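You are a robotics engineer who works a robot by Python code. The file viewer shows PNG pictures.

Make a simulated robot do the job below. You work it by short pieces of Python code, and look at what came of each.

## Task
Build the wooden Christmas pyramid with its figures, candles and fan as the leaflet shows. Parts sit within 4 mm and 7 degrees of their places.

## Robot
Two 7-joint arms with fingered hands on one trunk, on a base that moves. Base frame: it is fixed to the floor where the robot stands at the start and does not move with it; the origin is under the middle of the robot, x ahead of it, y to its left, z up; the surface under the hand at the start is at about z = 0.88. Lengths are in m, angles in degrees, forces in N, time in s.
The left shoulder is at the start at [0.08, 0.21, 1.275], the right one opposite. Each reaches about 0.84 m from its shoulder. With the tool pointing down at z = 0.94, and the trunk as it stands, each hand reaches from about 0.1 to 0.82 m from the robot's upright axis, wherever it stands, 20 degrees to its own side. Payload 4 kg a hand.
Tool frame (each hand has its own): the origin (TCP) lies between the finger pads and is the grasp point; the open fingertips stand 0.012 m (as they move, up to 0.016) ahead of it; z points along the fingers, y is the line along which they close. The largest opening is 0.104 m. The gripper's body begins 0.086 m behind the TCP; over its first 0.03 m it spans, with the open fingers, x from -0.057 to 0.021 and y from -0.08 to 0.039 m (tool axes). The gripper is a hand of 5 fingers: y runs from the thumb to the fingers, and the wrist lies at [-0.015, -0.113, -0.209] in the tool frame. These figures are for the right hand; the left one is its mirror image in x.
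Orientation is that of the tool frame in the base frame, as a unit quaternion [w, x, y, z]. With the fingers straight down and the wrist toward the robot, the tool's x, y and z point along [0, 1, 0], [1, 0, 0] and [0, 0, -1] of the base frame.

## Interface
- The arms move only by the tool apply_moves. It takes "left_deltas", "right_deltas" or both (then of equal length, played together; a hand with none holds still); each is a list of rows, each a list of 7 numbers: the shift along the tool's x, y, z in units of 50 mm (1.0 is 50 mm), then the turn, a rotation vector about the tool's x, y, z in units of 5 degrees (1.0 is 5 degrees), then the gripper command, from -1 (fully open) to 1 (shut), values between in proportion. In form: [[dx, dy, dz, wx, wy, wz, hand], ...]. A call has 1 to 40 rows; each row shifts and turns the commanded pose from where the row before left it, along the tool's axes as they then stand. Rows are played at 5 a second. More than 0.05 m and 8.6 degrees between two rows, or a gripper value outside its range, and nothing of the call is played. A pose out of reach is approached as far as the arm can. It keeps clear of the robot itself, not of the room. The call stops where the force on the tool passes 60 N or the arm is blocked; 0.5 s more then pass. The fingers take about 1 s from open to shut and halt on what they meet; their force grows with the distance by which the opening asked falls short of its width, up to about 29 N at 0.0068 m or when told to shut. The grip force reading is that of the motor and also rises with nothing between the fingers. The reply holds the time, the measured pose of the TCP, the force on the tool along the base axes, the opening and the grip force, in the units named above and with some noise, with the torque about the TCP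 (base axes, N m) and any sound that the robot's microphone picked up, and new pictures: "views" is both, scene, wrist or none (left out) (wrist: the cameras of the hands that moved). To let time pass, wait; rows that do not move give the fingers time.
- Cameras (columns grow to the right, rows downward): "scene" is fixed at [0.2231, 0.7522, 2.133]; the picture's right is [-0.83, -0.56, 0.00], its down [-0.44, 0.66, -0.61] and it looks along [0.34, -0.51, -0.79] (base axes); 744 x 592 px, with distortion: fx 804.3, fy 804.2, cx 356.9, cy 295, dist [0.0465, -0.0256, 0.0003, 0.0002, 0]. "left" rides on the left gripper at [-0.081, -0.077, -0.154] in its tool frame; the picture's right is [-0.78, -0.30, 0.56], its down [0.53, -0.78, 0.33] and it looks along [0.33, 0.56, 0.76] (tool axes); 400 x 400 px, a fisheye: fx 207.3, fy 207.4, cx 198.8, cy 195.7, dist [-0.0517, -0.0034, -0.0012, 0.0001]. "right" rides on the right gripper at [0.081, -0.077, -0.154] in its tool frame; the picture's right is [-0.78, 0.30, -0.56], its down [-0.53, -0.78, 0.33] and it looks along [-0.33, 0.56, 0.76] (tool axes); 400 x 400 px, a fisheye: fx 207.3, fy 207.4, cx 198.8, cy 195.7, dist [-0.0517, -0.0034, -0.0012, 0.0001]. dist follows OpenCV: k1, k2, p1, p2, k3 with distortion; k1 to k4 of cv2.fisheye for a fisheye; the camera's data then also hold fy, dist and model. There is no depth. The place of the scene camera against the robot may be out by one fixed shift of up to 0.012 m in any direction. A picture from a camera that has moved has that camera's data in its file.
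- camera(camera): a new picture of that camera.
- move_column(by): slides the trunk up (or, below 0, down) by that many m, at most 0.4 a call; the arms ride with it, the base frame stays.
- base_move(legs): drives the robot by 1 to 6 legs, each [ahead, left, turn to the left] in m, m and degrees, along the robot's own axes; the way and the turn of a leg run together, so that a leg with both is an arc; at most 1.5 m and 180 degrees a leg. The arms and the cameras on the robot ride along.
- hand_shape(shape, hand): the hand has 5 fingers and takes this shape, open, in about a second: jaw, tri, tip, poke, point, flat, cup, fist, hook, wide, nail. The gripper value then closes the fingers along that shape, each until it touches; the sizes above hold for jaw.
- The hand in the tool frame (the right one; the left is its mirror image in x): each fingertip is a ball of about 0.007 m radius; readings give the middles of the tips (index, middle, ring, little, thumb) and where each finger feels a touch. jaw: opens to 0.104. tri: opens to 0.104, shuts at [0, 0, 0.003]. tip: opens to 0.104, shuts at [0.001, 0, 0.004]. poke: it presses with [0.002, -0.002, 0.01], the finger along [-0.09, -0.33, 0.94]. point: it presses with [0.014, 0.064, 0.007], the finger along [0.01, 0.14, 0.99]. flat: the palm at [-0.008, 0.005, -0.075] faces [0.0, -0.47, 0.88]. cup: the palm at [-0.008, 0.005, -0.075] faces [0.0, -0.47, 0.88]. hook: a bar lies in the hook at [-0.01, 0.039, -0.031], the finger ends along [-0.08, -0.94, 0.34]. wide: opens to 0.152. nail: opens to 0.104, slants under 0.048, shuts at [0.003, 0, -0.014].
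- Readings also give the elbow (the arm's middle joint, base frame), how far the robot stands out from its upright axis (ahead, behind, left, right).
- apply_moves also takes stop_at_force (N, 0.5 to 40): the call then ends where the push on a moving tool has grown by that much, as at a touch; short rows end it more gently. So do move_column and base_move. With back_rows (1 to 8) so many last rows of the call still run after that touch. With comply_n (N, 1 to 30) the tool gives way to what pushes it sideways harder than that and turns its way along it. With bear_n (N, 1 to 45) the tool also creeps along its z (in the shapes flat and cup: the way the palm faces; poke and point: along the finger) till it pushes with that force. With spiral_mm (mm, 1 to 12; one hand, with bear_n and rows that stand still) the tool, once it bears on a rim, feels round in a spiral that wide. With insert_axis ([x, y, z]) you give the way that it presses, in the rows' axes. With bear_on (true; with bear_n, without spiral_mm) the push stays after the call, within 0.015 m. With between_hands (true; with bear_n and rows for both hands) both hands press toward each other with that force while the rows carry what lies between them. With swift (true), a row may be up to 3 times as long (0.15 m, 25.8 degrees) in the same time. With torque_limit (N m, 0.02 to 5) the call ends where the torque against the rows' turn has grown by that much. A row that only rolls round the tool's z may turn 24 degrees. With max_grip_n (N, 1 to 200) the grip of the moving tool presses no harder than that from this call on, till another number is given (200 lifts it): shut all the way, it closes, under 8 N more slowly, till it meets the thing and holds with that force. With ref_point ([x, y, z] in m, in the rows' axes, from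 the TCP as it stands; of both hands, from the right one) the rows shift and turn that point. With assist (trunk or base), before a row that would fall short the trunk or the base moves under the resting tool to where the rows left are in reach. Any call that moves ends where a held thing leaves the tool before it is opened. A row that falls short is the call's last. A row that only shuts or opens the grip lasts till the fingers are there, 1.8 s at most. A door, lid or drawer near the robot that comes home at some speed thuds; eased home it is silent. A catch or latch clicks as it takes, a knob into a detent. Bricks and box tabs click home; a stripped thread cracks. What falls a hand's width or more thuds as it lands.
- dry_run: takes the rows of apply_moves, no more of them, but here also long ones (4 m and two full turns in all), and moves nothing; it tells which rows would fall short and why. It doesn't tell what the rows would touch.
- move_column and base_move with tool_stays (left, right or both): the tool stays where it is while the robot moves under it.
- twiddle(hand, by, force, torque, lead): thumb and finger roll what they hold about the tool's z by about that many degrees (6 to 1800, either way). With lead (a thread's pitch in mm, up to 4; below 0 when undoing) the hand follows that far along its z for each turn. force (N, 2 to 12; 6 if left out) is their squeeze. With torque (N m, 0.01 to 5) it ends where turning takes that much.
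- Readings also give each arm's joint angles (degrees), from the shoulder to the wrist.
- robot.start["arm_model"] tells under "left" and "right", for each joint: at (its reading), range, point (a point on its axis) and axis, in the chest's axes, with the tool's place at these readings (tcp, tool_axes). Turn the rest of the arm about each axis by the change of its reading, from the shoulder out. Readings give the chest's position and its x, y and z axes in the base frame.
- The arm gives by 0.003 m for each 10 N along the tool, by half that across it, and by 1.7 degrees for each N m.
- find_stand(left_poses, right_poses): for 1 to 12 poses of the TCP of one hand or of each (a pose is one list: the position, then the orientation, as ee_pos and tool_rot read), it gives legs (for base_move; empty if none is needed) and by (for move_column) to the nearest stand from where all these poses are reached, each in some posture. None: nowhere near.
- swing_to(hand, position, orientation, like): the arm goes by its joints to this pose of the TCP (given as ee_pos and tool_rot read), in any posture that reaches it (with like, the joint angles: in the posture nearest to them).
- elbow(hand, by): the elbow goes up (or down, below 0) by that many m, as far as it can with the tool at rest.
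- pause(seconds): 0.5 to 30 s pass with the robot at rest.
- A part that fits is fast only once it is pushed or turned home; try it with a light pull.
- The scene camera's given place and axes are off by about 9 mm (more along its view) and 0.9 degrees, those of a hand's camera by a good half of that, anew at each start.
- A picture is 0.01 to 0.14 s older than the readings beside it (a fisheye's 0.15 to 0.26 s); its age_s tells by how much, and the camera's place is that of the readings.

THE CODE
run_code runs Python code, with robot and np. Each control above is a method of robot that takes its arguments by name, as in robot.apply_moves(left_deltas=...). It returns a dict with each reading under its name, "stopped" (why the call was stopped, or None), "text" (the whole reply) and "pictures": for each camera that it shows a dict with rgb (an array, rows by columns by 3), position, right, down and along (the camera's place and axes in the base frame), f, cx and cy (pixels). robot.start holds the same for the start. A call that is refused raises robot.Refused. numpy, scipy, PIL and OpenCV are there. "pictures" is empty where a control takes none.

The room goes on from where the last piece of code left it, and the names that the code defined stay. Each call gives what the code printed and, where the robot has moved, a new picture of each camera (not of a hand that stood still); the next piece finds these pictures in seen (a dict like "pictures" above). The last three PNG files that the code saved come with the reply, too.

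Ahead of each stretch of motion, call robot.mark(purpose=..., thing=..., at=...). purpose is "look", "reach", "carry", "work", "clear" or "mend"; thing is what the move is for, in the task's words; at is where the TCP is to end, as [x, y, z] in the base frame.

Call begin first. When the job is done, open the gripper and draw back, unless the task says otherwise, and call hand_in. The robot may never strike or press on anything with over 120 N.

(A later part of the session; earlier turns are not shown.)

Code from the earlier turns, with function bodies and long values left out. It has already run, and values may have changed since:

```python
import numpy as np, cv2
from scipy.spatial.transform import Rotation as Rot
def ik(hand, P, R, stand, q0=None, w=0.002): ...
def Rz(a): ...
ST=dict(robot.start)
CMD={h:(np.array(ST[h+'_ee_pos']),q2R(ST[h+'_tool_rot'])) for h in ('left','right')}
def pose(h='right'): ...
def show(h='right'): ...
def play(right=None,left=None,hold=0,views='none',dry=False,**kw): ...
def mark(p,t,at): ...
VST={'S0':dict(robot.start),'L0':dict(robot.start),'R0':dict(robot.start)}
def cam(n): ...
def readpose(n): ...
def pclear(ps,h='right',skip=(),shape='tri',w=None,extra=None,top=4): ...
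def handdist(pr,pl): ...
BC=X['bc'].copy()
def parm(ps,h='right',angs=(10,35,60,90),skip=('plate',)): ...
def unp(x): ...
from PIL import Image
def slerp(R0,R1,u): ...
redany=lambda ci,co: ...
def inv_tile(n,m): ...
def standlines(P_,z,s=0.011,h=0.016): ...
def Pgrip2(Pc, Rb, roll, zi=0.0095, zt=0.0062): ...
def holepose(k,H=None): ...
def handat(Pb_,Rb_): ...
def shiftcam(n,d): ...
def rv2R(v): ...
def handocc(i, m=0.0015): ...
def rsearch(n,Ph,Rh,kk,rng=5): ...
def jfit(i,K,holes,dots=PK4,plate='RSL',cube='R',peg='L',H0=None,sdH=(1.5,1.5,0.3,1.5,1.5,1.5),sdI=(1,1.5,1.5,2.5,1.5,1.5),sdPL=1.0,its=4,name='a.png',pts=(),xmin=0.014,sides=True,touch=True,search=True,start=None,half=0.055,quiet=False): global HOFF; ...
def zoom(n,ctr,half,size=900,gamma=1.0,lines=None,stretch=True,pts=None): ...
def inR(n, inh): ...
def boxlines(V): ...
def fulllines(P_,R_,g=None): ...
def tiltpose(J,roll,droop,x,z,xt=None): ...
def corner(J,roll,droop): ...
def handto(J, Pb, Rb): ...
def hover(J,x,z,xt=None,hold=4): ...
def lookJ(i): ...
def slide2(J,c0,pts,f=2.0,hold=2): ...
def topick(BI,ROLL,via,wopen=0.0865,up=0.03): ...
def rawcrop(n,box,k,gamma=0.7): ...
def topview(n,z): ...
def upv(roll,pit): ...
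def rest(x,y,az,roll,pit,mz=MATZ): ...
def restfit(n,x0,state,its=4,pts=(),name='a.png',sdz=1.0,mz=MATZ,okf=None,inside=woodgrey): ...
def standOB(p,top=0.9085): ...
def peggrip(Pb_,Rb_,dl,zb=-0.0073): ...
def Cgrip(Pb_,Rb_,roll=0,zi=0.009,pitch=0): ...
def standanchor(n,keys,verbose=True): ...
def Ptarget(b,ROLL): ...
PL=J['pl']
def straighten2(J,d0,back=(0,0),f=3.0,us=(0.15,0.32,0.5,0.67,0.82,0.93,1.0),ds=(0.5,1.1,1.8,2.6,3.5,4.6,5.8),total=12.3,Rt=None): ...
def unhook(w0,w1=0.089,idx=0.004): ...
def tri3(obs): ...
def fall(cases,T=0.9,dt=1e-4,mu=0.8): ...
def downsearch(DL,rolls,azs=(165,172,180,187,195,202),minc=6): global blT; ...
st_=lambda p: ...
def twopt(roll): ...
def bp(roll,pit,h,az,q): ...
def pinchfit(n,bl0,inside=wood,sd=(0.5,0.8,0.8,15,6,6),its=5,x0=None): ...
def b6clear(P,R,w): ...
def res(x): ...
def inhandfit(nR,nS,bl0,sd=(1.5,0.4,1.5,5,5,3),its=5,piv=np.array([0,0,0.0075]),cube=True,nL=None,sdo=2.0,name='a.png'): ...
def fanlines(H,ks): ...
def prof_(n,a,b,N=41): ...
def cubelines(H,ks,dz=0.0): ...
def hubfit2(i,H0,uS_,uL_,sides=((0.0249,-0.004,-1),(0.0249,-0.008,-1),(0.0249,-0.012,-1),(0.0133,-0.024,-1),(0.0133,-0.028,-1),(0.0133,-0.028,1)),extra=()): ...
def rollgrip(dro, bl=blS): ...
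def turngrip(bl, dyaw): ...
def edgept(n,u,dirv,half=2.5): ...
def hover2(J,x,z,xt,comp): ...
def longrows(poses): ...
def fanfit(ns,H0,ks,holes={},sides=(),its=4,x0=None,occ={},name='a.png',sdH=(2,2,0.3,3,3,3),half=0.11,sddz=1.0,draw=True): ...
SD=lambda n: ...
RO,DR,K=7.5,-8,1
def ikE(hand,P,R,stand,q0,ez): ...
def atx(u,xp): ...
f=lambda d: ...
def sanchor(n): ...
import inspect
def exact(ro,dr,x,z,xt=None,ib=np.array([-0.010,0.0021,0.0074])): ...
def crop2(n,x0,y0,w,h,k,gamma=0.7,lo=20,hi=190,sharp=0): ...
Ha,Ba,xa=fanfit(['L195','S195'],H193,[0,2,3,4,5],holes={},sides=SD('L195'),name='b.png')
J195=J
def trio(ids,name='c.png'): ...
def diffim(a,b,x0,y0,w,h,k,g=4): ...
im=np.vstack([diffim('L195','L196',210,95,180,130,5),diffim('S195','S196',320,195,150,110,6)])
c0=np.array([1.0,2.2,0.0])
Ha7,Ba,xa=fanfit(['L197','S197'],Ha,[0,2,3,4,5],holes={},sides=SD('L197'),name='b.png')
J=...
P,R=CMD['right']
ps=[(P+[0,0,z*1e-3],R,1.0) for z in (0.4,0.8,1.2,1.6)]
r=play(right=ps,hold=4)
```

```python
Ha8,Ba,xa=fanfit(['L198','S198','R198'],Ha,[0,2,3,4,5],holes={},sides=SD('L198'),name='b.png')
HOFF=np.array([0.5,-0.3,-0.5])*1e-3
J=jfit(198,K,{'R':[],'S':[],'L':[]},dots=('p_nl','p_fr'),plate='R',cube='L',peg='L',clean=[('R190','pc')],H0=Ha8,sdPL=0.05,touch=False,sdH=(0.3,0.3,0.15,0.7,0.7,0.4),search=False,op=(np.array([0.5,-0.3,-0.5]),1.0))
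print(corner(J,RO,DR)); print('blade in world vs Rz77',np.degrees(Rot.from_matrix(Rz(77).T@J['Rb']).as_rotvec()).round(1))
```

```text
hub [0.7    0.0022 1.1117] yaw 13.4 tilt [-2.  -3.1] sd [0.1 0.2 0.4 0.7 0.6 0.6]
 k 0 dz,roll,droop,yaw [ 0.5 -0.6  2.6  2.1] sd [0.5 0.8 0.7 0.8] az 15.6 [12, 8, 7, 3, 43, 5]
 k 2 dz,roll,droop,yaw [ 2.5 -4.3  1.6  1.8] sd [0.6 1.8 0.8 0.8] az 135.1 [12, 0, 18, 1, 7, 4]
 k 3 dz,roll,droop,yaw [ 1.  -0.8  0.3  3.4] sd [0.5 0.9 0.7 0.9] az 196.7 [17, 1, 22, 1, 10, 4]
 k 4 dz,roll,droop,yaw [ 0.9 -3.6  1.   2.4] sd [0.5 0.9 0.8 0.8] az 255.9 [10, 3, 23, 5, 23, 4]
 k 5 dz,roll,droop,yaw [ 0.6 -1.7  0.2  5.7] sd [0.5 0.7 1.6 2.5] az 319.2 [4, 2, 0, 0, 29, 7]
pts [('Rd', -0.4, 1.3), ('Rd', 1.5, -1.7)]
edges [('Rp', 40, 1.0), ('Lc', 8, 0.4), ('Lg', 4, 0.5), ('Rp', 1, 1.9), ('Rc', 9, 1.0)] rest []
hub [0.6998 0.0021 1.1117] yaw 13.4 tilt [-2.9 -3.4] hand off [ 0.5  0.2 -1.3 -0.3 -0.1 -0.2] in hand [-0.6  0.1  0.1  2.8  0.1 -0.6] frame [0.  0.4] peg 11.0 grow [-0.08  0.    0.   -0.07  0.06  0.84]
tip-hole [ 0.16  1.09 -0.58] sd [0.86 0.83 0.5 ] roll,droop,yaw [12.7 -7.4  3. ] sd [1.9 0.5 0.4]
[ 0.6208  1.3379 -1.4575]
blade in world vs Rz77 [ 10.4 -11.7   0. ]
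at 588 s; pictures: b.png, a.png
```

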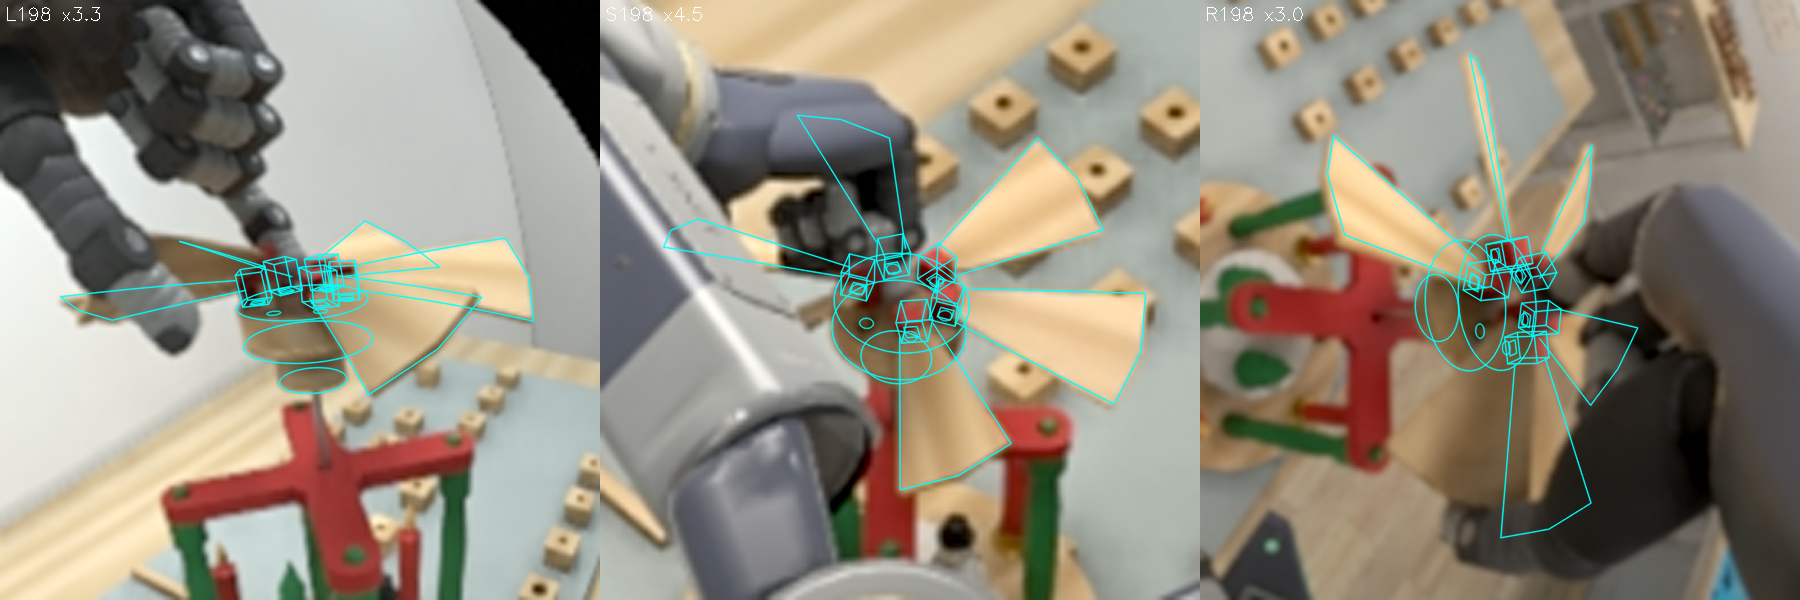

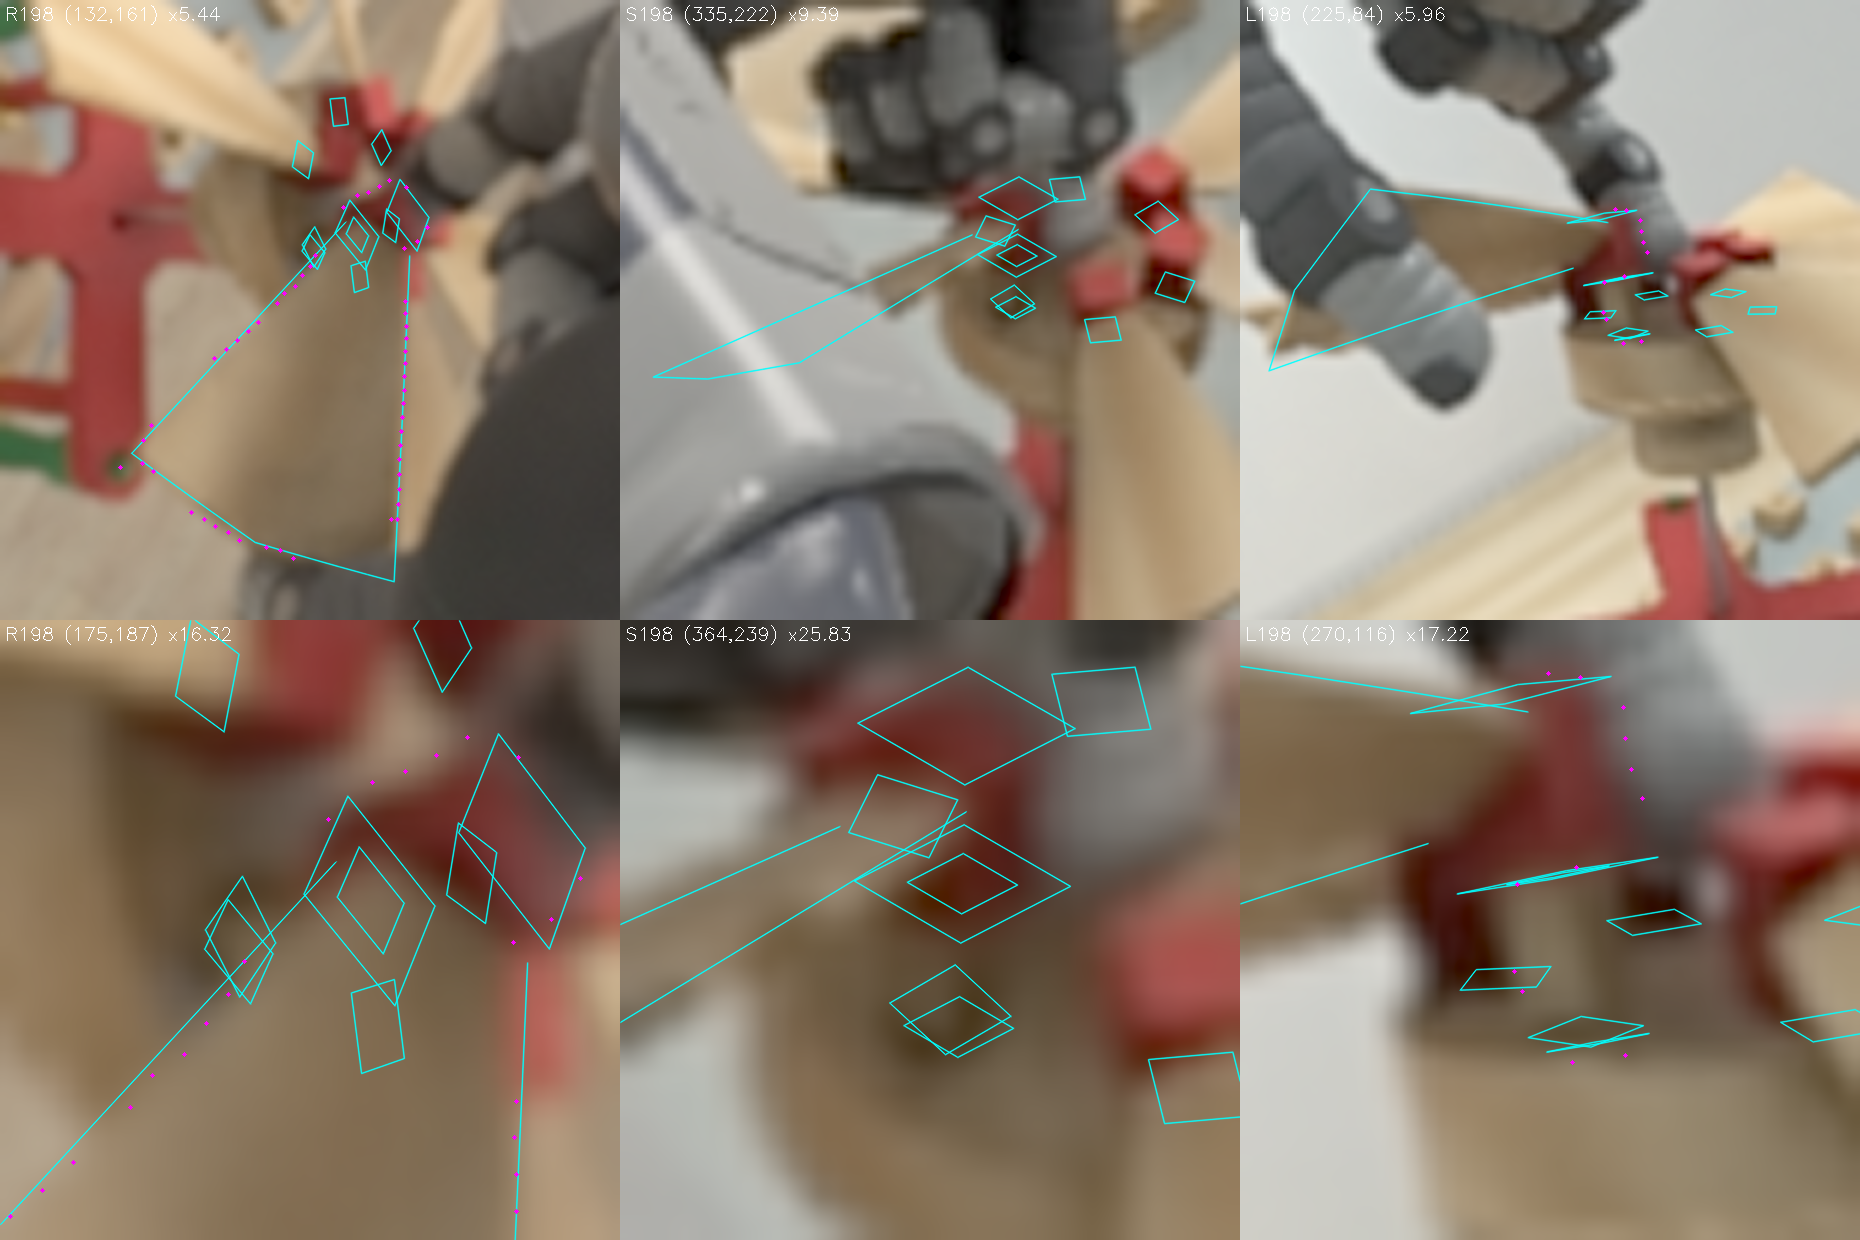

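```python
P,R=CMD['right']; Pi,Ri=J195['inh']
Rb=Rz(77)@rv2R([7.8,-12.1,0]); print('J195 based',np.degrees(Rot.from_matrix(Rz(77).T@R@Ri).as_rotvec()).round(1))
piv=P+R@(Pi+Ri[:,2]*(-PL+0.001)); print(piv.round(4),holepose(1,Ha8)['Hk'].round(4))
Rt=Rz(77)@rv2R([-0.3,-1.5,0]); rv=Rot.from_matrix(Rt@Rb.T).as_rotvec(); ax=Rz(77)@rv2R([-0.5,-2.5,0])[:,2]
rad,tan=Rz(77)[:,0],Rz(77)[:,1]
sched=[(0.06,0.4,0.1,0.1),(0.17,0.9,0.25,0.25),(0.32,1.5,0.4,0.4),(0.48,2.2,0.6,0.55),(0.64,3.0,0.8,0.7),(0.78,3.9,1.0,0.85),(0.9,4.9,1.2,1.0),(0.97,6.0,1.4,1.1),(1,7.1,1.6,1.2),(1,8.3,1.7,1.2),(1,9.5,1.8,1.2),(1,10.6,1.8,1.2),(1,11.7,1.8,1.2)]
ps=[]
for u,d,a,b in sched:
    dR=Rot.from_rotvec(rv*u).as_matrix(); ps.append((piv+dR@(P-piv)+(rad*a+tan*b-ax*d)*1e-3,dR@R,1.0))
print(play(right=ps,dry=True)); print(handdist(ps,[CMD['left']])); print(ps[-1][0].round(4))
print(pclear(ps,'right',shape='tip',w=0.067,top=6))
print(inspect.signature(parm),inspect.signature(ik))
```

```text
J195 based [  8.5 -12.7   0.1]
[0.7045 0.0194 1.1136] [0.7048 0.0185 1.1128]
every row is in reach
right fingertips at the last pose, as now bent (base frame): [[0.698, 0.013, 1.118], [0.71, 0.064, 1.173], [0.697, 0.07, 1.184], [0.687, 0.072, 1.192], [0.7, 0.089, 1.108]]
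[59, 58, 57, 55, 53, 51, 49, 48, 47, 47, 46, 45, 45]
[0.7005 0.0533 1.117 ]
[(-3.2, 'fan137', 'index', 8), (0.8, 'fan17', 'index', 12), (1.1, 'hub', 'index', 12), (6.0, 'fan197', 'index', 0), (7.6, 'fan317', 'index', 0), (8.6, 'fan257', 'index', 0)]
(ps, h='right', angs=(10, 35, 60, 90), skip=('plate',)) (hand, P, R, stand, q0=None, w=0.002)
at 588 s; pictures: scene
```

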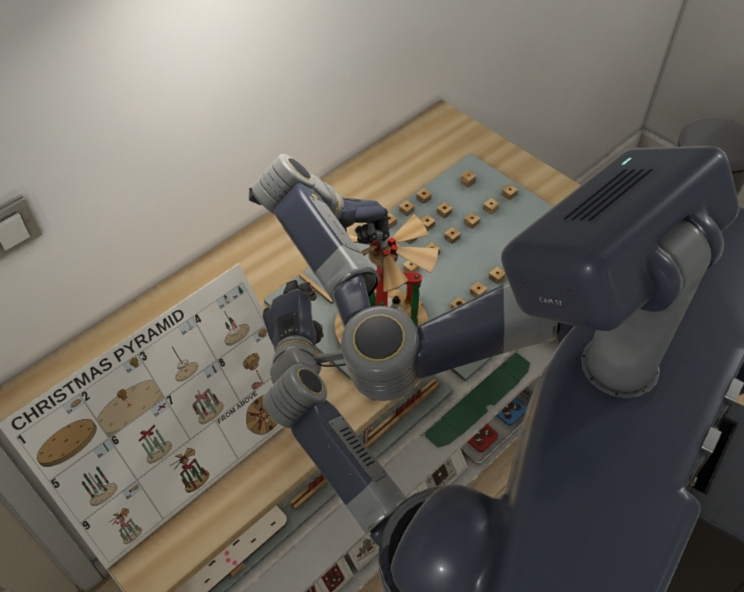

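```python
q=R.T@(piv-P)
r=play(right=ps,stop_at_force=3.0,hold=2); show('right'); P2,R2=pose('right'); print('pivot sank',round((piv[2]-(P2+R2@q)[2])*1000,1),ST['right_touch'],ST['right_elbow'])
lookJ(199)
trio((196,198,199))
Image.fromarray(np.hstack([zoom(n+'199',holepose(1)['Hk'],0.1,size=600,gamma=0.75) for n in 'RSL'])).save('a.png')
```

```text
t 591.1 right P [0.7001 0.0526 1.1178] err mm [0. 0. 0.] rot err [0. 0. 0.] F [-0.6, -0.2, 1.4] T [-0.05, 0.03, -0.02] w 0.0665 gf 9.2 stopped stopped in row 14 (right hand): the force on the tool changed by as much as was asked; the commanded pose now lies on the row's line, as far along as the tool got
pivot sank 10.8 [[0.0007, 0.0393, 0.0009], None, None, None, [-0.0004, -0.0364, -0.0173]] [0.4762, 0.3139, 1.2756]
fine right [0.7    0.0524 1.1183] vs cmd mm [-0.1 -0.2  0.5] deg [-0.1  -0.05  0.1 ]
at 591 s; pictures: scene, right, c.png, a.png
```

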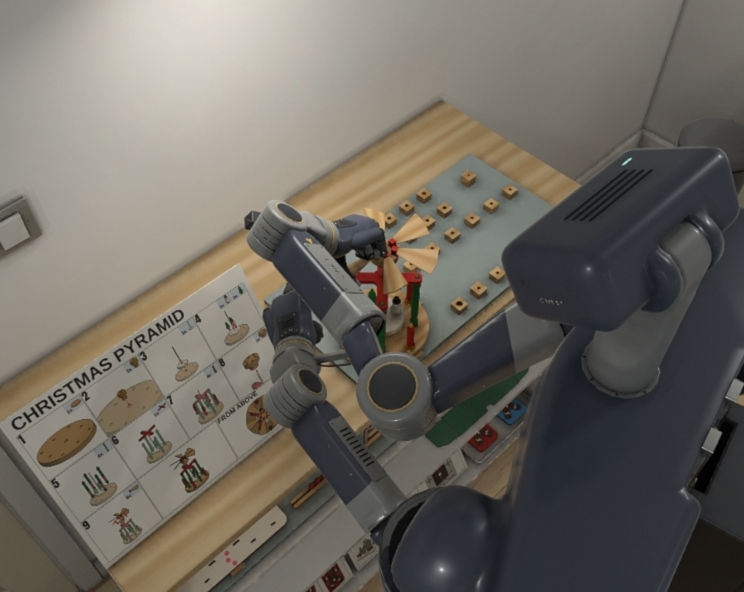

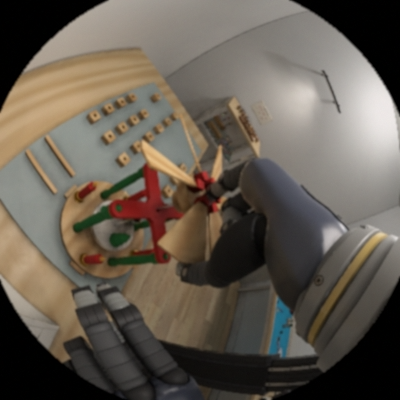

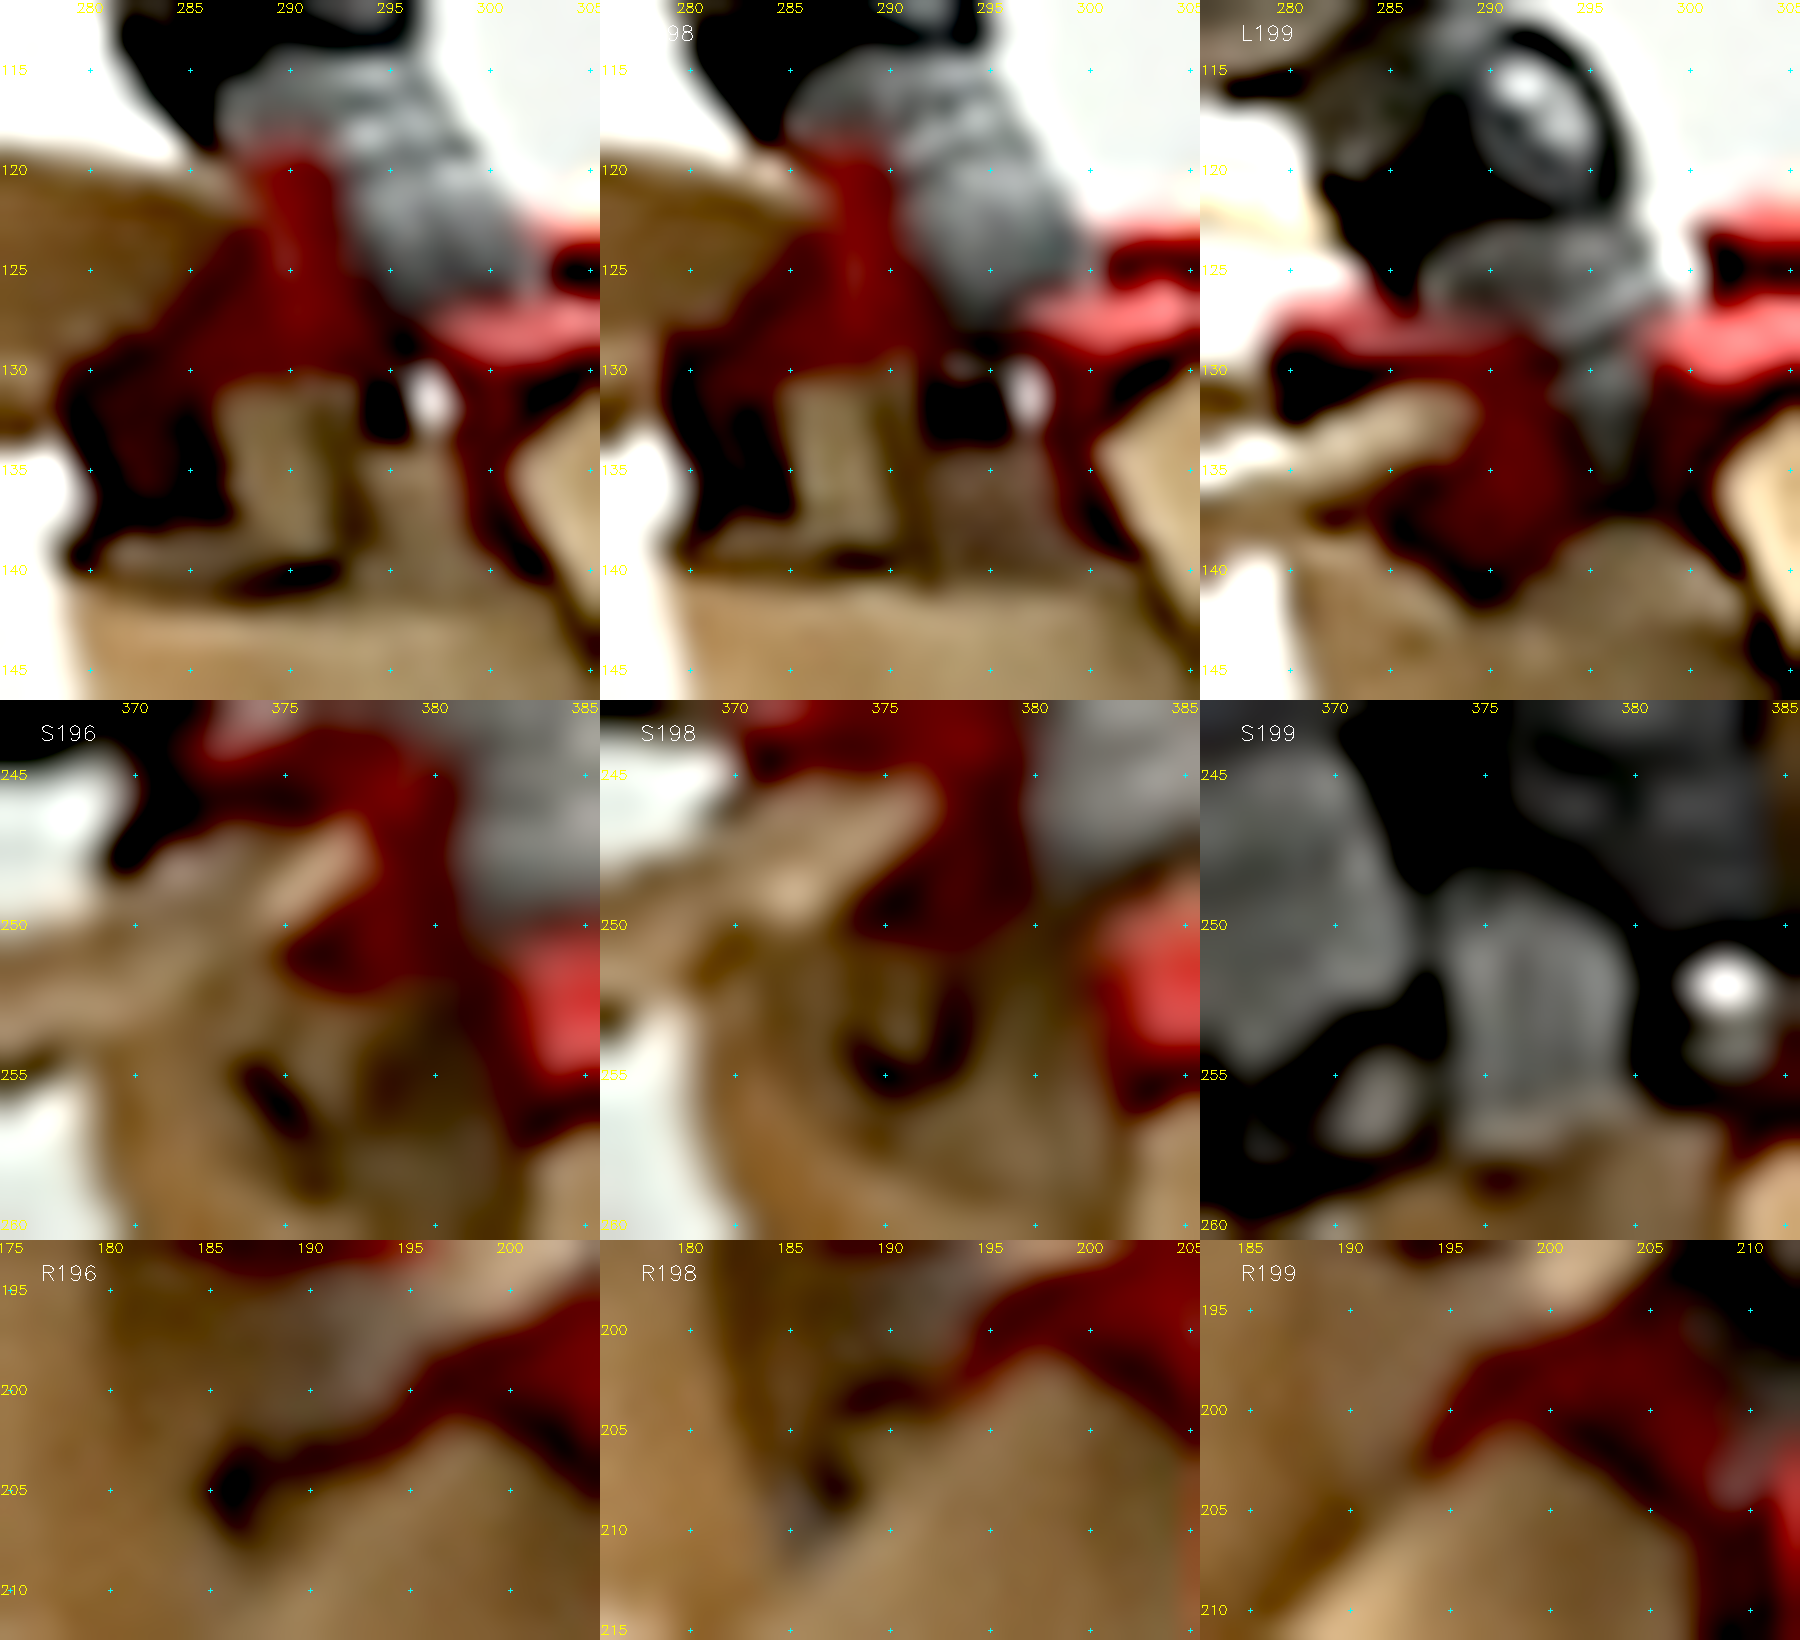

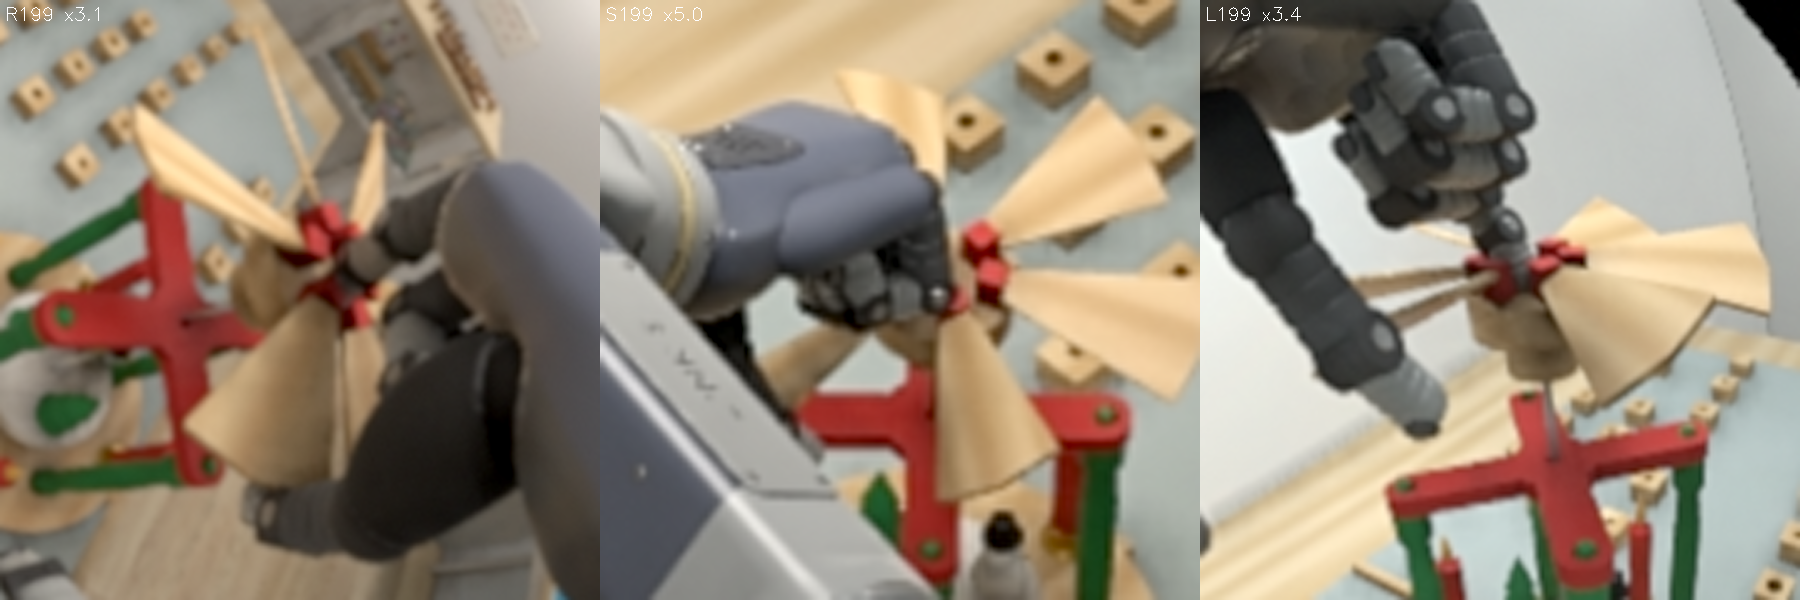

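```python
H0_=(np.array([0.7000,0.0038,1.1113]),rv2R([2.0,-1.5,0])@Rz(16))
Ha9,Ba,xa=fanfit(['L199','S199','R199'],H0_,[0,1,2,3,4,5],holes={},sides=SD('L199'),name='b.png')
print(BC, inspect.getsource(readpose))
```

```text
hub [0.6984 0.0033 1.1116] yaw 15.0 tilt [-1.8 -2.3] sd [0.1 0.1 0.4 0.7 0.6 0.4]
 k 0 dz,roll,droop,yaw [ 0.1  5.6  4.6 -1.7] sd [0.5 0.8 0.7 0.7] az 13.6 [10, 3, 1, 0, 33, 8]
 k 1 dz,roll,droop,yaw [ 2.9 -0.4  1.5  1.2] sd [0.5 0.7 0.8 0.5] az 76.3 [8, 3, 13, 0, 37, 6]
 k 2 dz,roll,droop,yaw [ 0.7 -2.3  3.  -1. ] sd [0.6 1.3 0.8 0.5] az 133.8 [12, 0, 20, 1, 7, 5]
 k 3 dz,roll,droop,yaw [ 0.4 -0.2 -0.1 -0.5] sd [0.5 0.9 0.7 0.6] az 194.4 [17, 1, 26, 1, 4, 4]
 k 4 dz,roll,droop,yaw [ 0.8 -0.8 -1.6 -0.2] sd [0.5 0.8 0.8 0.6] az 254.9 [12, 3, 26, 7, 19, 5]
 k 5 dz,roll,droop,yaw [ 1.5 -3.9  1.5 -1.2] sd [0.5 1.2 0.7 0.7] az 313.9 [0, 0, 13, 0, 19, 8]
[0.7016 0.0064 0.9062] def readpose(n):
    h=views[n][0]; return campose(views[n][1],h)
at 591 s; pictures: b.png
```

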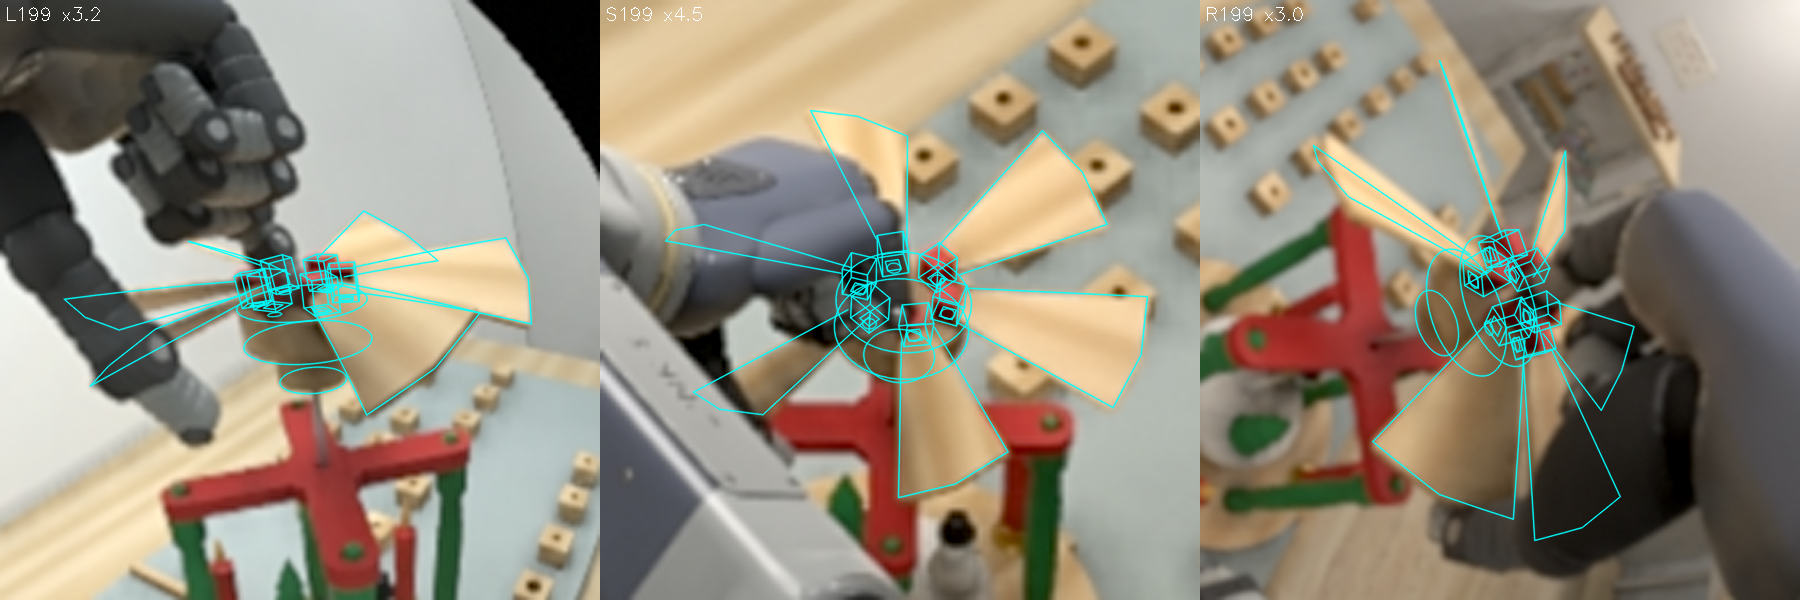

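```python
P,R=CMD['right']; c=Ha9[0].copy()
rv=np.radians([-1.3,1.2,2.6]); t=np.array([2.4,2.2,0.4])*1e-3
ps=[]
for u in (0.12,0.35,0.62,0.86,1.0):
    dR=Rot.from_rotvec(rv*u).as_matrix(); ps.append((c+dR@(P-c)+t*u+[0,0,0.0003*min(1,3*u)*(1-u)],dR@R,1.0))
print((ps[-1][0]-P)*1e3,handdist(ps,[CMD['left']]))
r=play(right=ps,stop_at_force=3.0,hold=3); show('right'); print(ST['right_mean force'],ST['right_touch'],ST['right_elbow'])
lookJ(200)
H0_=(np.array([0.7008,0.0055,1.1113]),rv2R([0.8,-0.6,0])@Rz(17))
Ha10,Ba,xa=fanfit(['L200','S200'],H0_,[0,1,2,3,4,5],holes={},sides=SD('L200'),name='b.png')
```

```text
[ 0.2944  2.3623 -0.7277] [46, 45, 44, 44, 43]
t 593.1 right P [0.7016 0.0557 1.1178] err mm [1.3 0.9 0.2] rot err [ 0.21  0.03 -0.05] F [0.6, 0.0, 0.9] T [-0.06, 0.0, 0.01] w 0.0664 gf 9.1 stopped None
[0.03, -0.2, 0.12] [[0.0011, 0.0393, -0.0003], None, None, None, [-0.0006, -0.0359, -0.018]] [0.4701, 0.315, 1.272]
fine right [0.7012 0.0551 1.1168] vs cmd mm [ 0.9  0.3 -0.8] deg [ 0.26 -0.01 -0.04]
hub [0.7017 0.0043 1.1116] yaw 17.8 tilt [-1.4 -1.1] sd [0.2 0.3 0.4 0.8 0.6 0.7]
 k 0 dz,roll,droop,yaw [ 0.5 -4.   1.8 -0.5] sd [0.6 1.1 0.9 1.1] az 17.2 [14, 3, 1, 0]
 k 1 dz,roll,droop,yaw [1.3 2.2 2.5 1. ] sd [0.6 1.1 1.3 1.2] az 78.8 [0, 5, 16, 0]
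 k 2 dz,roll,droop,yaw [ 1.4 -4.1  1.9 -1.2] sd [1.  1.8 0.8 0.9] az 136.4 [18, 0, 20, 1]
 k 3 dz,roll,droop,yaw [ 2.2  0.2  1.3 -0.5] sd [0.7 1.  0.8 1. ] az 197.2 [18, 1, 30, 0]
 k 4 dz,roll,droop,yaw [-0.  -2.1  0.  -0.1] sd [0.5 1.4 0.8 0.8] az 257.7 [10, 2, 26, 6]
 k 5 dz,roll,droop,yaw [ 0.5  0.5  2.  -0. ] sd [0.9 1.2 1.  1. ] az 317.8 [0, 0, 10, 0]
at 593 s; pictures: scene, b.png
```

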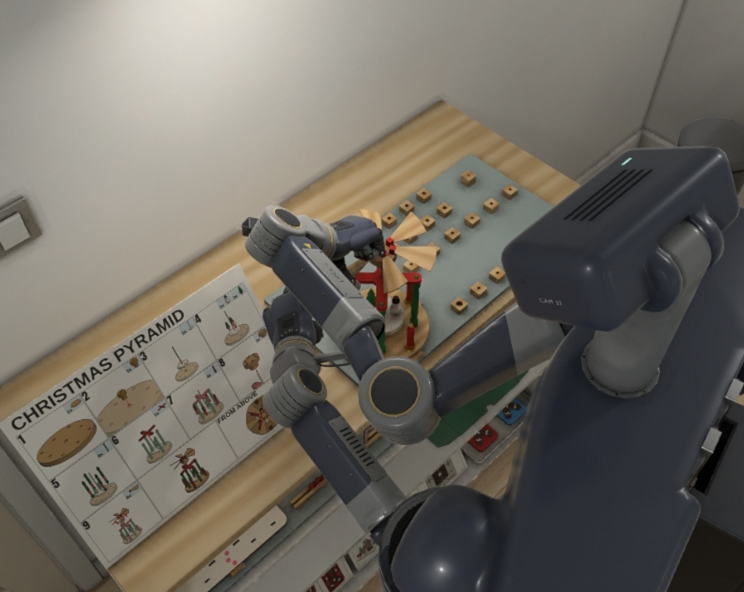

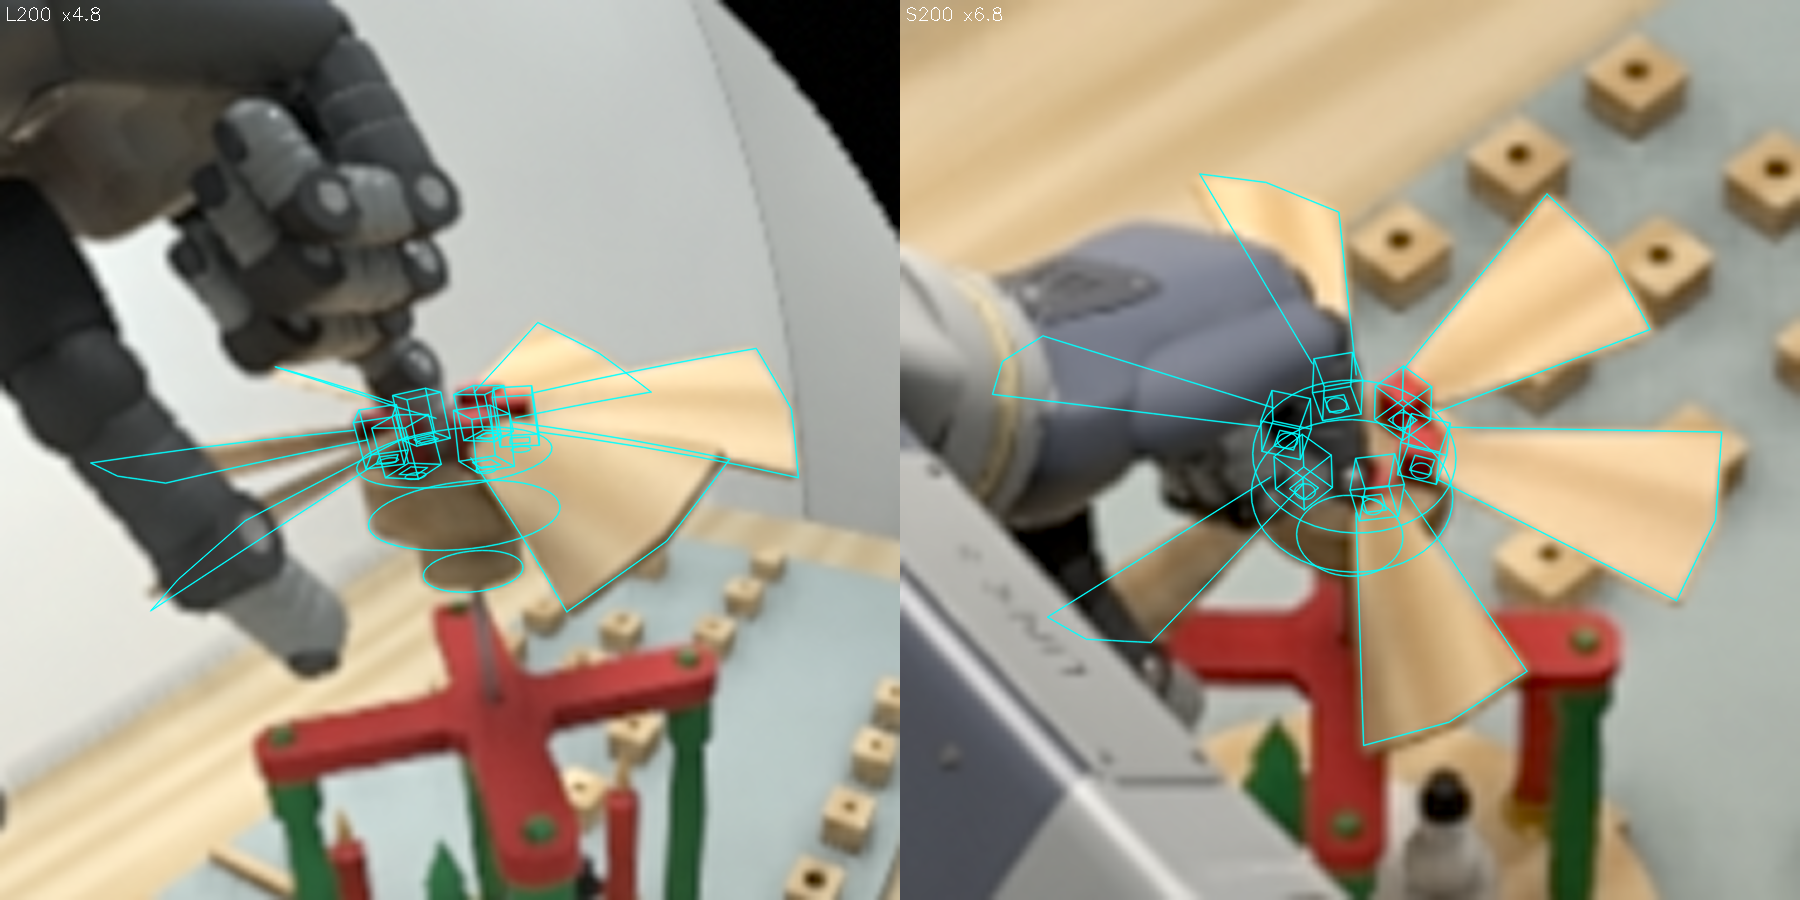

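```python
HUB=Ha10
P,R=CMD['right']
ps=unhook(0.068); Pl,_,gl=ps[-1]
ps+=[(Pl+[0,0,z],R,gl) for z in (0.016,0.032,0.044,0.05)]
mark('clear','last fan blade',ps[-1][0])
print(play(right=ps,dry=True)); print(handdist(ps,[CMD['left']]))
r=play(right=ps,stop_at_force=3.0,hold=3); show('right'); print(ST['right_touch'],ST['right_elbow'])
lookJ(201)
Ha11,Ba,xa=fanfit(['L201','S201'],Ha10,[0,1,2,3,4,5],holes={},sides=SD('L201'),name='b.png')
Image.fromarray(np.hstack([zoom(n+'201',Ha11[0],0.035,size=600,gamma=0.75) for n in 'RSL'])).save('a.png')
```

```text
every row is in reach
right fingertips at the last pose, as now bent (base frame): [[0.699, 0.021, 1.194], [0.71, 0.074, 1.248], [0.697, 0.079, 1.259], [0.687, 0.081, 1.268], [0.698, 0.096, 1.183]]
[42, 42, 41, 38, 38, 40, 44, 49, 56, 62, 68, 72]
t 598.6 right P [0.7002 0.0626 1.1917] err mm [-0.2  1.6  0. ] rot err [-0.05  0.15 -0.02] F [-0.4, 0.1, 0.4] T [-0.01, -0.03, 0.0] w 0.0894 gf 0.1 stopped None
[[0.0011, 0.0393, -0.0003], None, None, None, [-0.0006, -0.0359, -0.018]] [0.479, 0.3193, 1.3047]
fine right [0.6999 0.0619 1.1926] vs cmd mm [-0.5  0.9  0.9] deg [0.02 0.09 0.06]
hub [0.6991 0.0053 1.1118] yaw 17.3 tilt [-2.3 -1.2] sd [0.2 0.3 0.3 0.7 0.5 0.5]
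 k 0 dz,roll,droop,yaw [ 1.  -2.5  3.2  0.5] sd [0.4 0.8 0.6 0.9] az 17.7 [35, 5, 11, 3]
 k 1 dz,roll,droop,yaw [ 2.  -1.6  0.5  0.1] sd [0.5 0.7 0.8 0.9] az 77.4 [30, 6, 10, 3]
 k 2 dz,roll,droop,yaw [ 4.3 -0.3  1.9 -0.3] sd [0.9 0.9 0.8 0.7] az 136.9 [13, 1, 20, 0]
 k 3 dz,roll,droop,yaw [1.1 0.4 1.4 1.4] sd [0.6 1.1 0.7 0.9] az 198.6 [17, 1, 25, 2]
 k 4 dz,roll,droop,yaw [-0.2 -4.1  1.8  1. ] sd [0.6 1.4 0.7 0.7] az 258.3 [9, 0, 26, 7]
 k 5 dz,roll,droop,yaw [-1.  -0.4  1.8  0.2] sd [0.5 1.1 1.  1. ] az 317.5 [0, 4, 6, 7]
at 599 s; pictures: scene, right, b.png, a.png
```

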